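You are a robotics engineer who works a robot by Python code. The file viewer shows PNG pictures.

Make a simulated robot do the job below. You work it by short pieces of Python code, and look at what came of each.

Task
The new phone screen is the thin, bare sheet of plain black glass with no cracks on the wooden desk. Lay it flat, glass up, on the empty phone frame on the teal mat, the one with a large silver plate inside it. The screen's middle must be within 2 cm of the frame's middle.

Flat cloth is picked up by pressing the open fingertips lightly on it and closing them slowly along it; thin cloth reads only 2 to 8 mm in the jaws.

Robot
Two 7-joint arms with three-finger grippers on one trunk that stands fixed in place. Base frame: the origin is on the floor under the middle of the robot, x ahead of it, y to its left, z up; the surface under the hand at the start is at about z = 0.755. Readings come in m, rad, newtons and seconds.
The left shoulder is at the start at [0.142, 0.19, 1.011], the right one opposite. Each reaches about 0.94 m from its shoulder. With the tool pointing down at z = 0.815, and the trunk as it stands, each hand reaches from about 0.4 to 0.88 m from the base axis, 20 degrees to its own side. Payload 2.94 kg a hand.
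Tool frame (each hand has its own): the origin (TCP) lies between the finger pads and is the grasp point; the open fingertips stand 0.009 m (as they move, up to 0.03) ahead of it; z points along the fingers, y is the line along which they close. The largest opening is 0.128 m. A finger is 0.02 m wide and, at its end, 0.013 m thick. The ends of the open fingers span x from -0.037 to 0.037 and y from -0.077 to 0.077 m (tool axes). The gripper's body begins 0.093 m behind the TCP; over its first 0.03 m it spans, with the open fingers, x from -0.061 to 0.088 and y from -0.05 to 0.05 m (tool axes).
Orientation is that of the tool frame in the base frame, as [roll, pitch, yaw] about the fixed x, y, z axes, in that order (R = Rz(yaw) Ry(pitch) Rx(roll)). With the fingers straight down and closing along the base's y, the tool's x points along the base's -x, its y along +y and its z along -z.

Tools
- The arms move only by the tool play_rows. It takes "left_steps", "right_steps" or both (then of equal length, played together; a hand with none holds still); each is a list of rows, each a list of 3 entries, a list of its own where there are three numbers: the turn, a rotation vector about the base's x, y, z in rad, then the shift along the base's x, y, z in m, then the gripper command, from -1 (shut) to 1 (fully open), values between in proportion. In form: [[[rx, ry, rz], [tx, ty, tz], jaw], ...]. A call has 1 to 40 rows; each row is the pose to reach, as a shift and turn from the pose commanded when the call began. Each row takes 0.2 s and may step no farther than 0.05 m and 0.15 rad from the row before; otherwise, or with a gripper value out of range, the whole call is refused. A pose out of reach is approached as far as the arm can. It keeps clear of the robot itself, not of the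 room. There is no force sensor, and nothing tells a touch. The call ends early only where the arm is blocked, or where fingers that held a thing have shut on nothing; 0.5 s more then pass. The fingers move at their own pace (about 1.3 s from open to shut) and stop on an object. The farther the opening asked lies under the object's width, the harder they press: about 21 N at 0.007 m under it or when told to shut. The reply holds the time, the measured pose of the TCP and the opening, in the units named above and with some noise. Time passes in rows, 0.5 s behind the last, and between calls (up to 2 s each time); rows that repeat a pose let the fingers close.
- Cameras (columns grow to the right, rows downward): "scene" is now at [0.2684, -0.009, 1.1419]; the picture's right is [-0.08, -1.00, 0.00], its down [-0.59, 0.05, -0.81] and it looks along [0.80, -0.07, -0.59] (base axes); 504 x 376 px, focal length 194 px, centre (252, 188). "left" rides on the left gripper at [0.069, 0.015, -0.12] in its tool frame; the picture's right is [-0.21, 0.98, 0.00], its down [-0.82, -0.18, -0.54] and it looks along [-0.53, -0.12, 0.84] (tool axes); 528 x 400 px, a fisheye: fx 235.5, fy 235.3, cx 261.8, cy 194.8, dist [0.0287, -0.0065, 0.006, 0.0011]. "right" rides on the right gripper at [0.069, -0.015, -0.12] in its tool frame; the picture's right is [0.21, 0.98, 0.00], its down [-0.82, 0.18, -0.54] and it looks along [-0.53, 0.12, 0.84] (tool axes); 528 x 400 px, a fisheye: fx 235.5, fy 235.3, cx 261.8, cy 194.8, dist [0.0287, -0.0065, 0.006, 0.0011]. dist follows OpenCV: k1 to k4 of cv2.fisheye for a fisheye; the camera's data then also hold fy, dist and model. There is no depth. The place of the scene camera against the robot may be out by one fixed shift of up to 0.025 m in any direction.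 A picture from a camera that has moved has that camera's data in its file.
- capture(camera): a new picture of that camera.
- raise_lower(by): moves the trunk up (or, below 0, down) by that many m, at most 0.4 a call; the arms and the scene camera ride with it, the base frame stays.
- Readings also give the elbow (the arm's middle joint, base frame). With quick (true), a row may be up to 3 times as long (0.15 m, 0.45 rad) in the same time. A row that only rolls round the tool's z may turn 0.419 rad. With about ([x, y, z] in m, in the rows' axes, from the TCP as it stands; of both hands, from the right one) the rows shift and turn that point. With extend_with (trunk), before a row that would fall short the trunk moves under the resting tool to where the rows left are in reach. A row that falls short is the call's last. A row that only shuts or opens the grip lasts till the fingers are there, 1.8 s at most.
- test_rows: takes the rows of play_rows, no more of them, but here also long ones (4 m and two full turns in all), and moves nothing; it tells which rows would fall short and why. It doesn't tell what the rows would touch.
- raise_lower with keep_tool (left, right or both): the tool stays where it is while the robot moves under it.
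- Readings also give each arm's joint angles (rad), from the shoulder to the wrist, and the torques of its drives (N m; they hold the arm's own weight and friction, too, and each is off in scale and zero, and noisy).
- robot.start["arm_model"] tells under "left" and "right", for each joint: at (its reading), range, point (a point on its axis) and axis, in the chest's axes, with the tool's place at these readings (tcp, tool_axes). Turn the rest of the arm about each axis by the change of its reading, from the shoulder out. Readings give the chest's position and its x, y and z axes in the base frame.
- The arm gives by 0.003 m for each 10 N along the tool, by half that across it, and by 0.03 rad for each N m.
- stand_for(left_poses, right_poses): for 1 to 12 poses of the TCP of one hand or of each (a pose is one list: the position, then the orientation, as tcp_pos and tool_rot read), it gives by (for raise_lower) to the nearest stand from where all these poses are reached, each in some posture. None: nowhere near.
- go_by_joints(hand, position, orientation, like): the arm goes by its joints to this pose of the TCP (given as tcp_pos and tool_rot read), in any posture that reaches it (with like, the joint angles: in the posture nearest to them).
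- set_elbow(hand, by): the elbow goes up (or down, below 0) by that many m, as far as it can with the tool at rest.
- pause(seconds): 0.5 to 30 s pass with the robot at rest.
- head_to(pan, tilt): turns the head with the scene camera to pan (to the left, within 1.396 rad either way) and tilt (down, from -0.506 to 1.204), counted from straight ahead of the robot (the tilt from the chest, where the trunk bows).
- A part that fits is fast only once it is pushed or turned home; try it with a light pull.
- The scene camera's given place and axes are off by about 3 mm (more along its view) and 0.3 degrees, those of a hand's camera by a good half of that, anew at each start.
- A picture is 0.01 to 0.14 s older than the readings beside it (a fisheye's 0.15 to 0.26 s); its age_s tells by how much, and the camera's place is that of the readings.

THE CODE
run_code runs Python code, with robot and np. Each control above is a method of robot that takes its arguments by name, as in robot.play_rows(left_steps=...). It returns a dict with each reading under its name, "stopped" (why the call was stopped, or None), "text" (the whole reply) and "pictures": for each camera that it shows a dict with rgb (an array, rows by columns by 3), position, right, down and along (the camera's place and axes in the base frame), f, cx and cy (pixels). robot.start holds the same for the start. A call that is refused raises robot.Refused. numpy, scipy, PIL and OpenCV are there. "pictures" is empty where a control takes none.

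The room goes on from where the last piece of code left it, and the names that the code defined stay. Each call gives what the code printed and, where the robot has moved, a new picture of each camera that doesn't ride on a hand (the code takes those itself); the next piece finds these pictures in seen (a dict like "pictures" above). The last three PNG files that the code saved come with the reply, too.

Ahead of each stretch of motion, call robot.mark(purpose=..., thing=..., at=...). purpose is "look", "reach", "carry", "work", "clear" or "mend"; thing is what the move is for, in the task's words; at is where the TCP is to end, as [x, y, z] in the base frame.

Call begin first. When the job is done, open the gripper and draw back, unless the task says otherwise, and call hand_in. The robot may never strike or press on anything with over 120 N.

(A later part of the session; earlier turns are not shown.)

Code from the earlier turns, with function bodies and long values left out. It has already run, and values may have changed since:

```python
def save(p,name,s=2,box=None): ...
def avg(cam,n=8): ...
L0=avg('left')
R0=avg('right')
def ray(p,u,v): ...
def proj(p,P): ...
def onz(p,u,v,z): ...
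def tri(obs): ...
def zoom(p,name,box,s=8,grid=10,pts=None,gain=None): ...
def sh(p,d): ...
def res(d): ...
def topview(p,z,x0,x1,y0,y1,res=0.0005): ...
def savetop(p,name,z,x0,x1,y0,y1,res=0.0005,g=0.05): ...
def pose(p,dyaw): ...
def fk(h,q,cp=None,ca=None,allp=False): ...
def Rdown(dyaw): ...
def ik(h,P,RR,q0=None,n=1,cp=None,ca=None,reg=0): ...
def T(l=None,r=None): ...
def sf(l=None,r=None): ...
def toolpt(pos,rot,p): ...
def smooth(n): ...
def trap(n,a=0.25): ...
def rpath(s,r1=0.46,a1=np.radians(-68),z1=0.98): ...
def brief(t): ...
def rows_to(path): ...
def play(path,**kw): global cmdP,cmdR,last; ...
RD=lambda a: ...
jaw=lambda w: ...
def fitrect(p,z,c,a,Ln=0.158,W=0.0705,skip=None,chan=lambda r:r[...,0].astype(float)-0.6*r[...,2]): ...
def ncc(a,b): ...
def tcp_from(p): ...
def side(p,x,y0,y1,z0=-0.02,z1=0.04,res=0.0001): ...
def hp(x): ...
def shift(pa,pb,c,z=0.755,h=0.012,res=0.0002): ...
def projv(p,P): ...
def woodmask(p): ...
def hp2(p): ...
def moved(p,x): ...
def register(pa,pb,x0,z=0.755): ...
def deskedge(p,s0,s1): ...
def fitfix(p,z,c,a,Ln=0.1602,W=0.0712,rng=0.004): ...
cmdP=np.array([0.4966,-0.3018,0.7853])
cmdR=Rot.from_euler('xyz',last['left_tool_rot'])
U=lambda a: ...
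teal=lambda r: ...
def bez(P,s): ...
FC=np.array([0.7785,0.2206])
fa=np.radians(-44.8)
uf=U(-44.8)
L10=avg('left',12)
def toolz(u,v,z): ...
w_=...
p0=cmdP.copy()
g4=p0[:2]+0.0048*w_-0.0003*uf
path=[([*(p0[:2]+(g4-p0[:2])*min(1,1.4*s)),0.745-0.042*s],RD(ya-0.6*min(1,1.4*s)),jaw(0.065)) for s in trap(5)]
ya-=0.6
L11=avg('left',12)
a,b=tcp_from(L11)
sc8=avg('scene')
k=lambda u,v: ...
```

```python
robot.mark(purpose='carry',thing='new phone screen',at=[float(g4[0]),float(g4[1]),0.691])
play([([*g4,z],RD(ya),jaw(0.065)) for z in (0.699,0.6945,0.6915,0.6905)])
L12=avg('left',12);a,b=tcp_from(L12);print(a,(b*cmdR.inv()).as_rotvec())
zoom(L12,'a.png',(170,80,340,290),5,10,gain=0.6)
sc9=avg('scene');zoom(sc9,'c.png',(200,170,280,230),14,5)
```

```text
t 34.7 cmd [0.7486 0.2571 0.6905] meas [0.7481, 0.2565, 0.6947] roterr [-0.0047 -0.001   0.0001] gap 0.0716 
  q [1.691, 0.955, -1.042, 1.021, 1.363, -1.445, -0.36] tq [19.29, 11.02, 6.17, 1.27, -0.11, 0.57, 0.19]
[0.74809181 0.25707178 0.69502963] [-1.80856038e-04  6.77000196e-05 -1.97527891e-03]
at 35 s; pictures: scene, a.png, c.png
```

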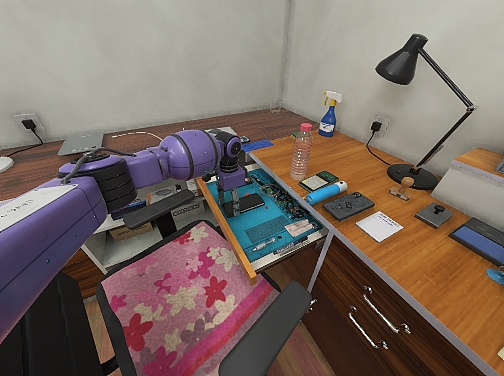

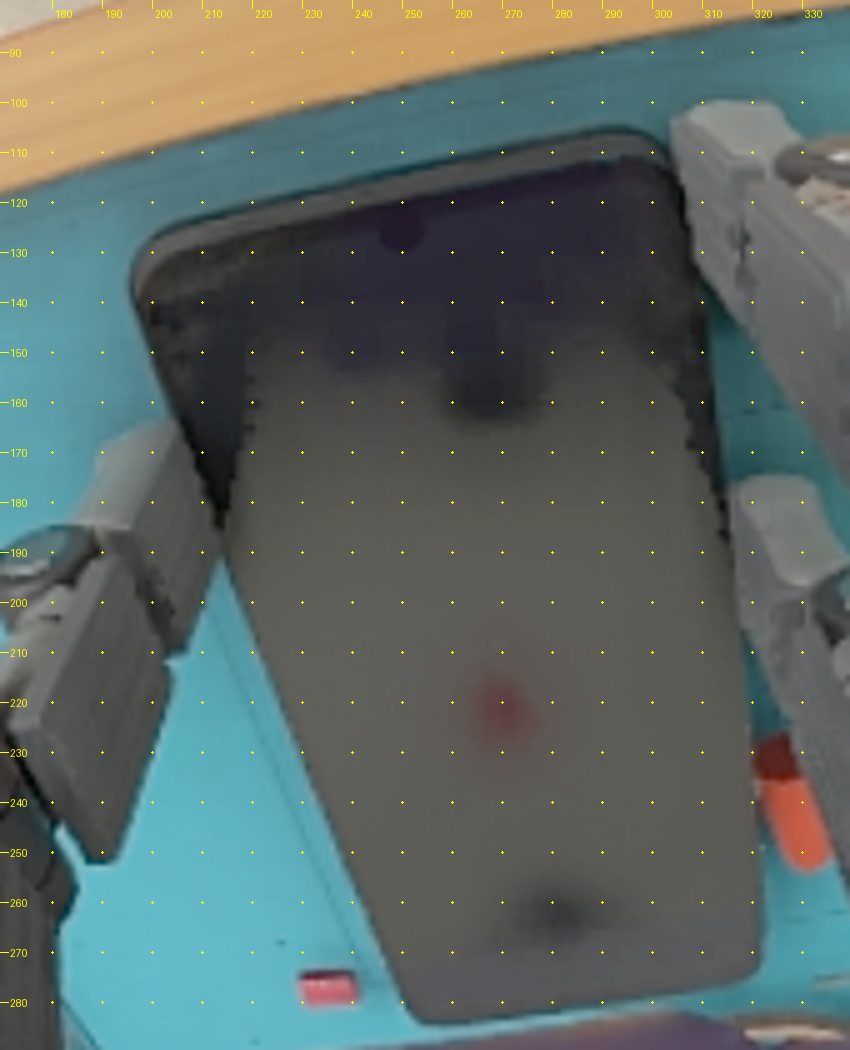

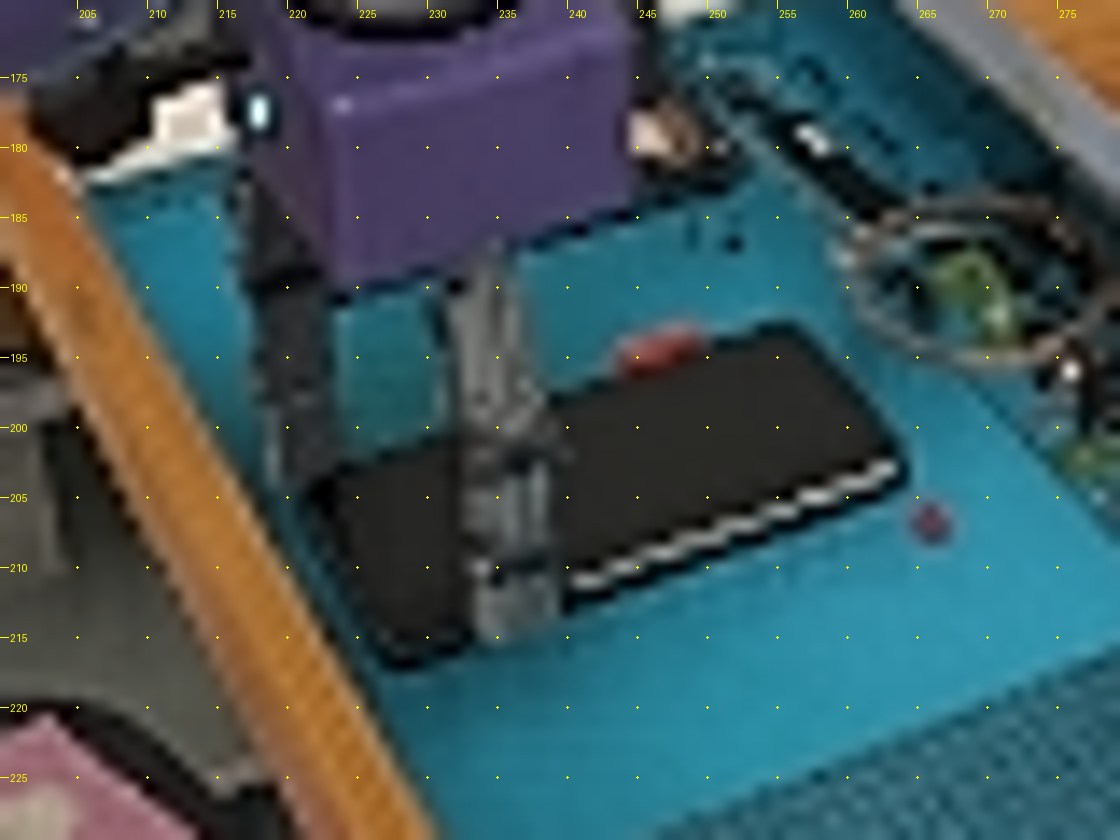

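```python
end=np.array([g4[0]-0.07,g4[1]+0.03,0.85])
robot.mark(purpose='clear',thing='new phone screen',at=[float(v) for v in end])
path=[([*g4,0.694],RD(ya),jaw(0.065)),([*g4,0.694],RD(ya),jaw(0.09))]
ctrl=[[*g4,0.694],[*g4,0.76],[*g4,0.80],end]
for s in trap(8):
    path.append((bez(ctrl,s),RD(ya),jaw(0.09+0.038*min(1,1.5*s))))
t=robot.test_rows(left_steps=rows_to(path))['text'];print(t)
if t.startswith('every'): play(path)
```

```text
every row is in reach
t 38.0 cmd [0.6786 0.2871 0.85  ] meas [0.6793, 0.2854, 0.8499] roterr [-0.0047 -0.001   0.0001] gap 0.1277 
  q [1.733, 1.271, -0.918, 1.471, 1.504, -1.681, -0.187] tq [21.21, 12.28, 10.07, 0.37, -0.02, -0.08, 0.06]
at 38 s; pictures: scene
```

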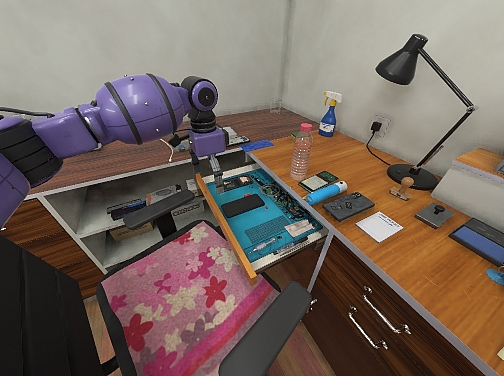

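```python
L13=avg('left',12);save(L13,'a.png',2.5)
sc10=avg('scene');zoom(sc10,'c.png',(200,170,280,230),14,5)
savetop(L13,'b.png',0.667,0.66,0.90,0.11,0.35,0.00025)
print(fitrect(L13,0.665,FC,fa,0.165,0.076,chan=teal),FC)
```

```text
(array([0.77650914, 0.22379598]), np.float64(-44.99602358926297), np.float64(0.16591945975756917), np.float64(0.07543725965234616), np.float64(0.00011035351052666381), array([29, 14, 57, 75])) [0.7785 0.2206]
at 38 s; pictures: a.png, c.png, b.png
```

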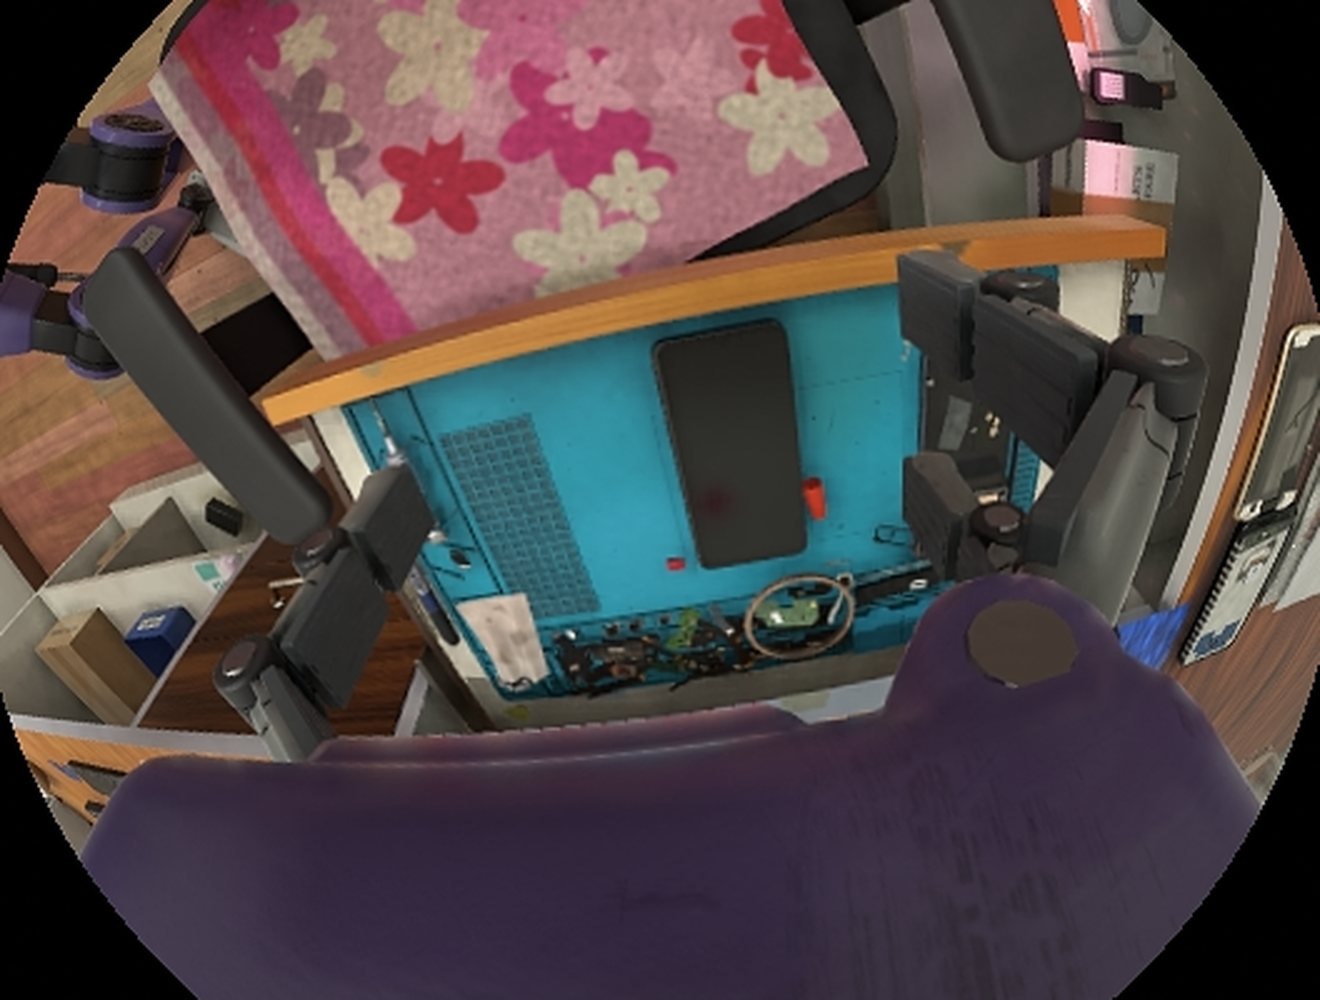

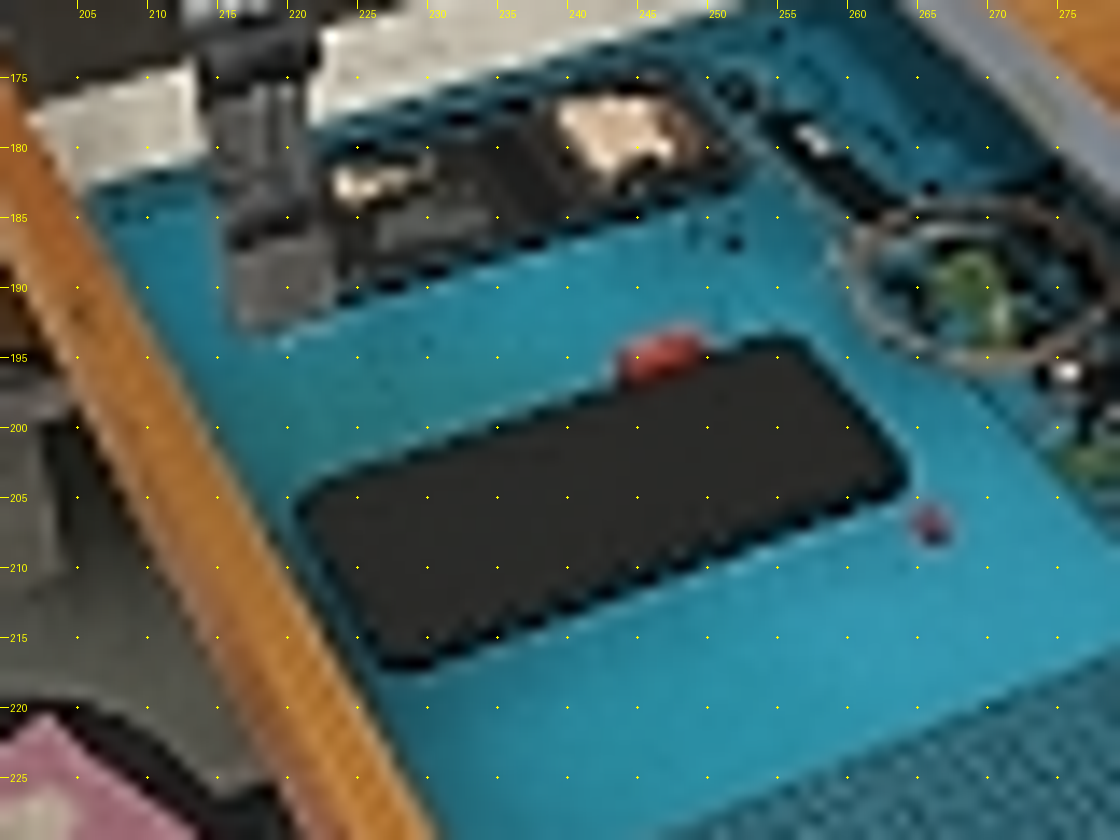

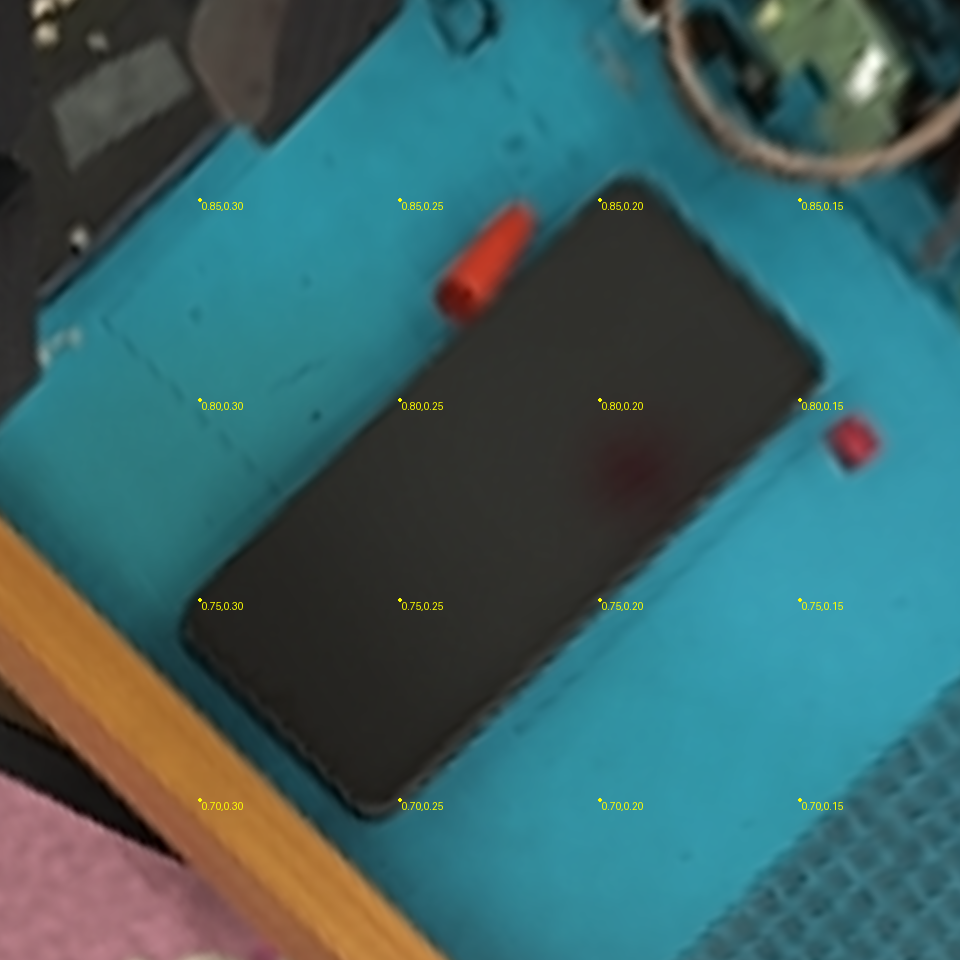

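Request:
hand_in()

```text
Handed in.
```

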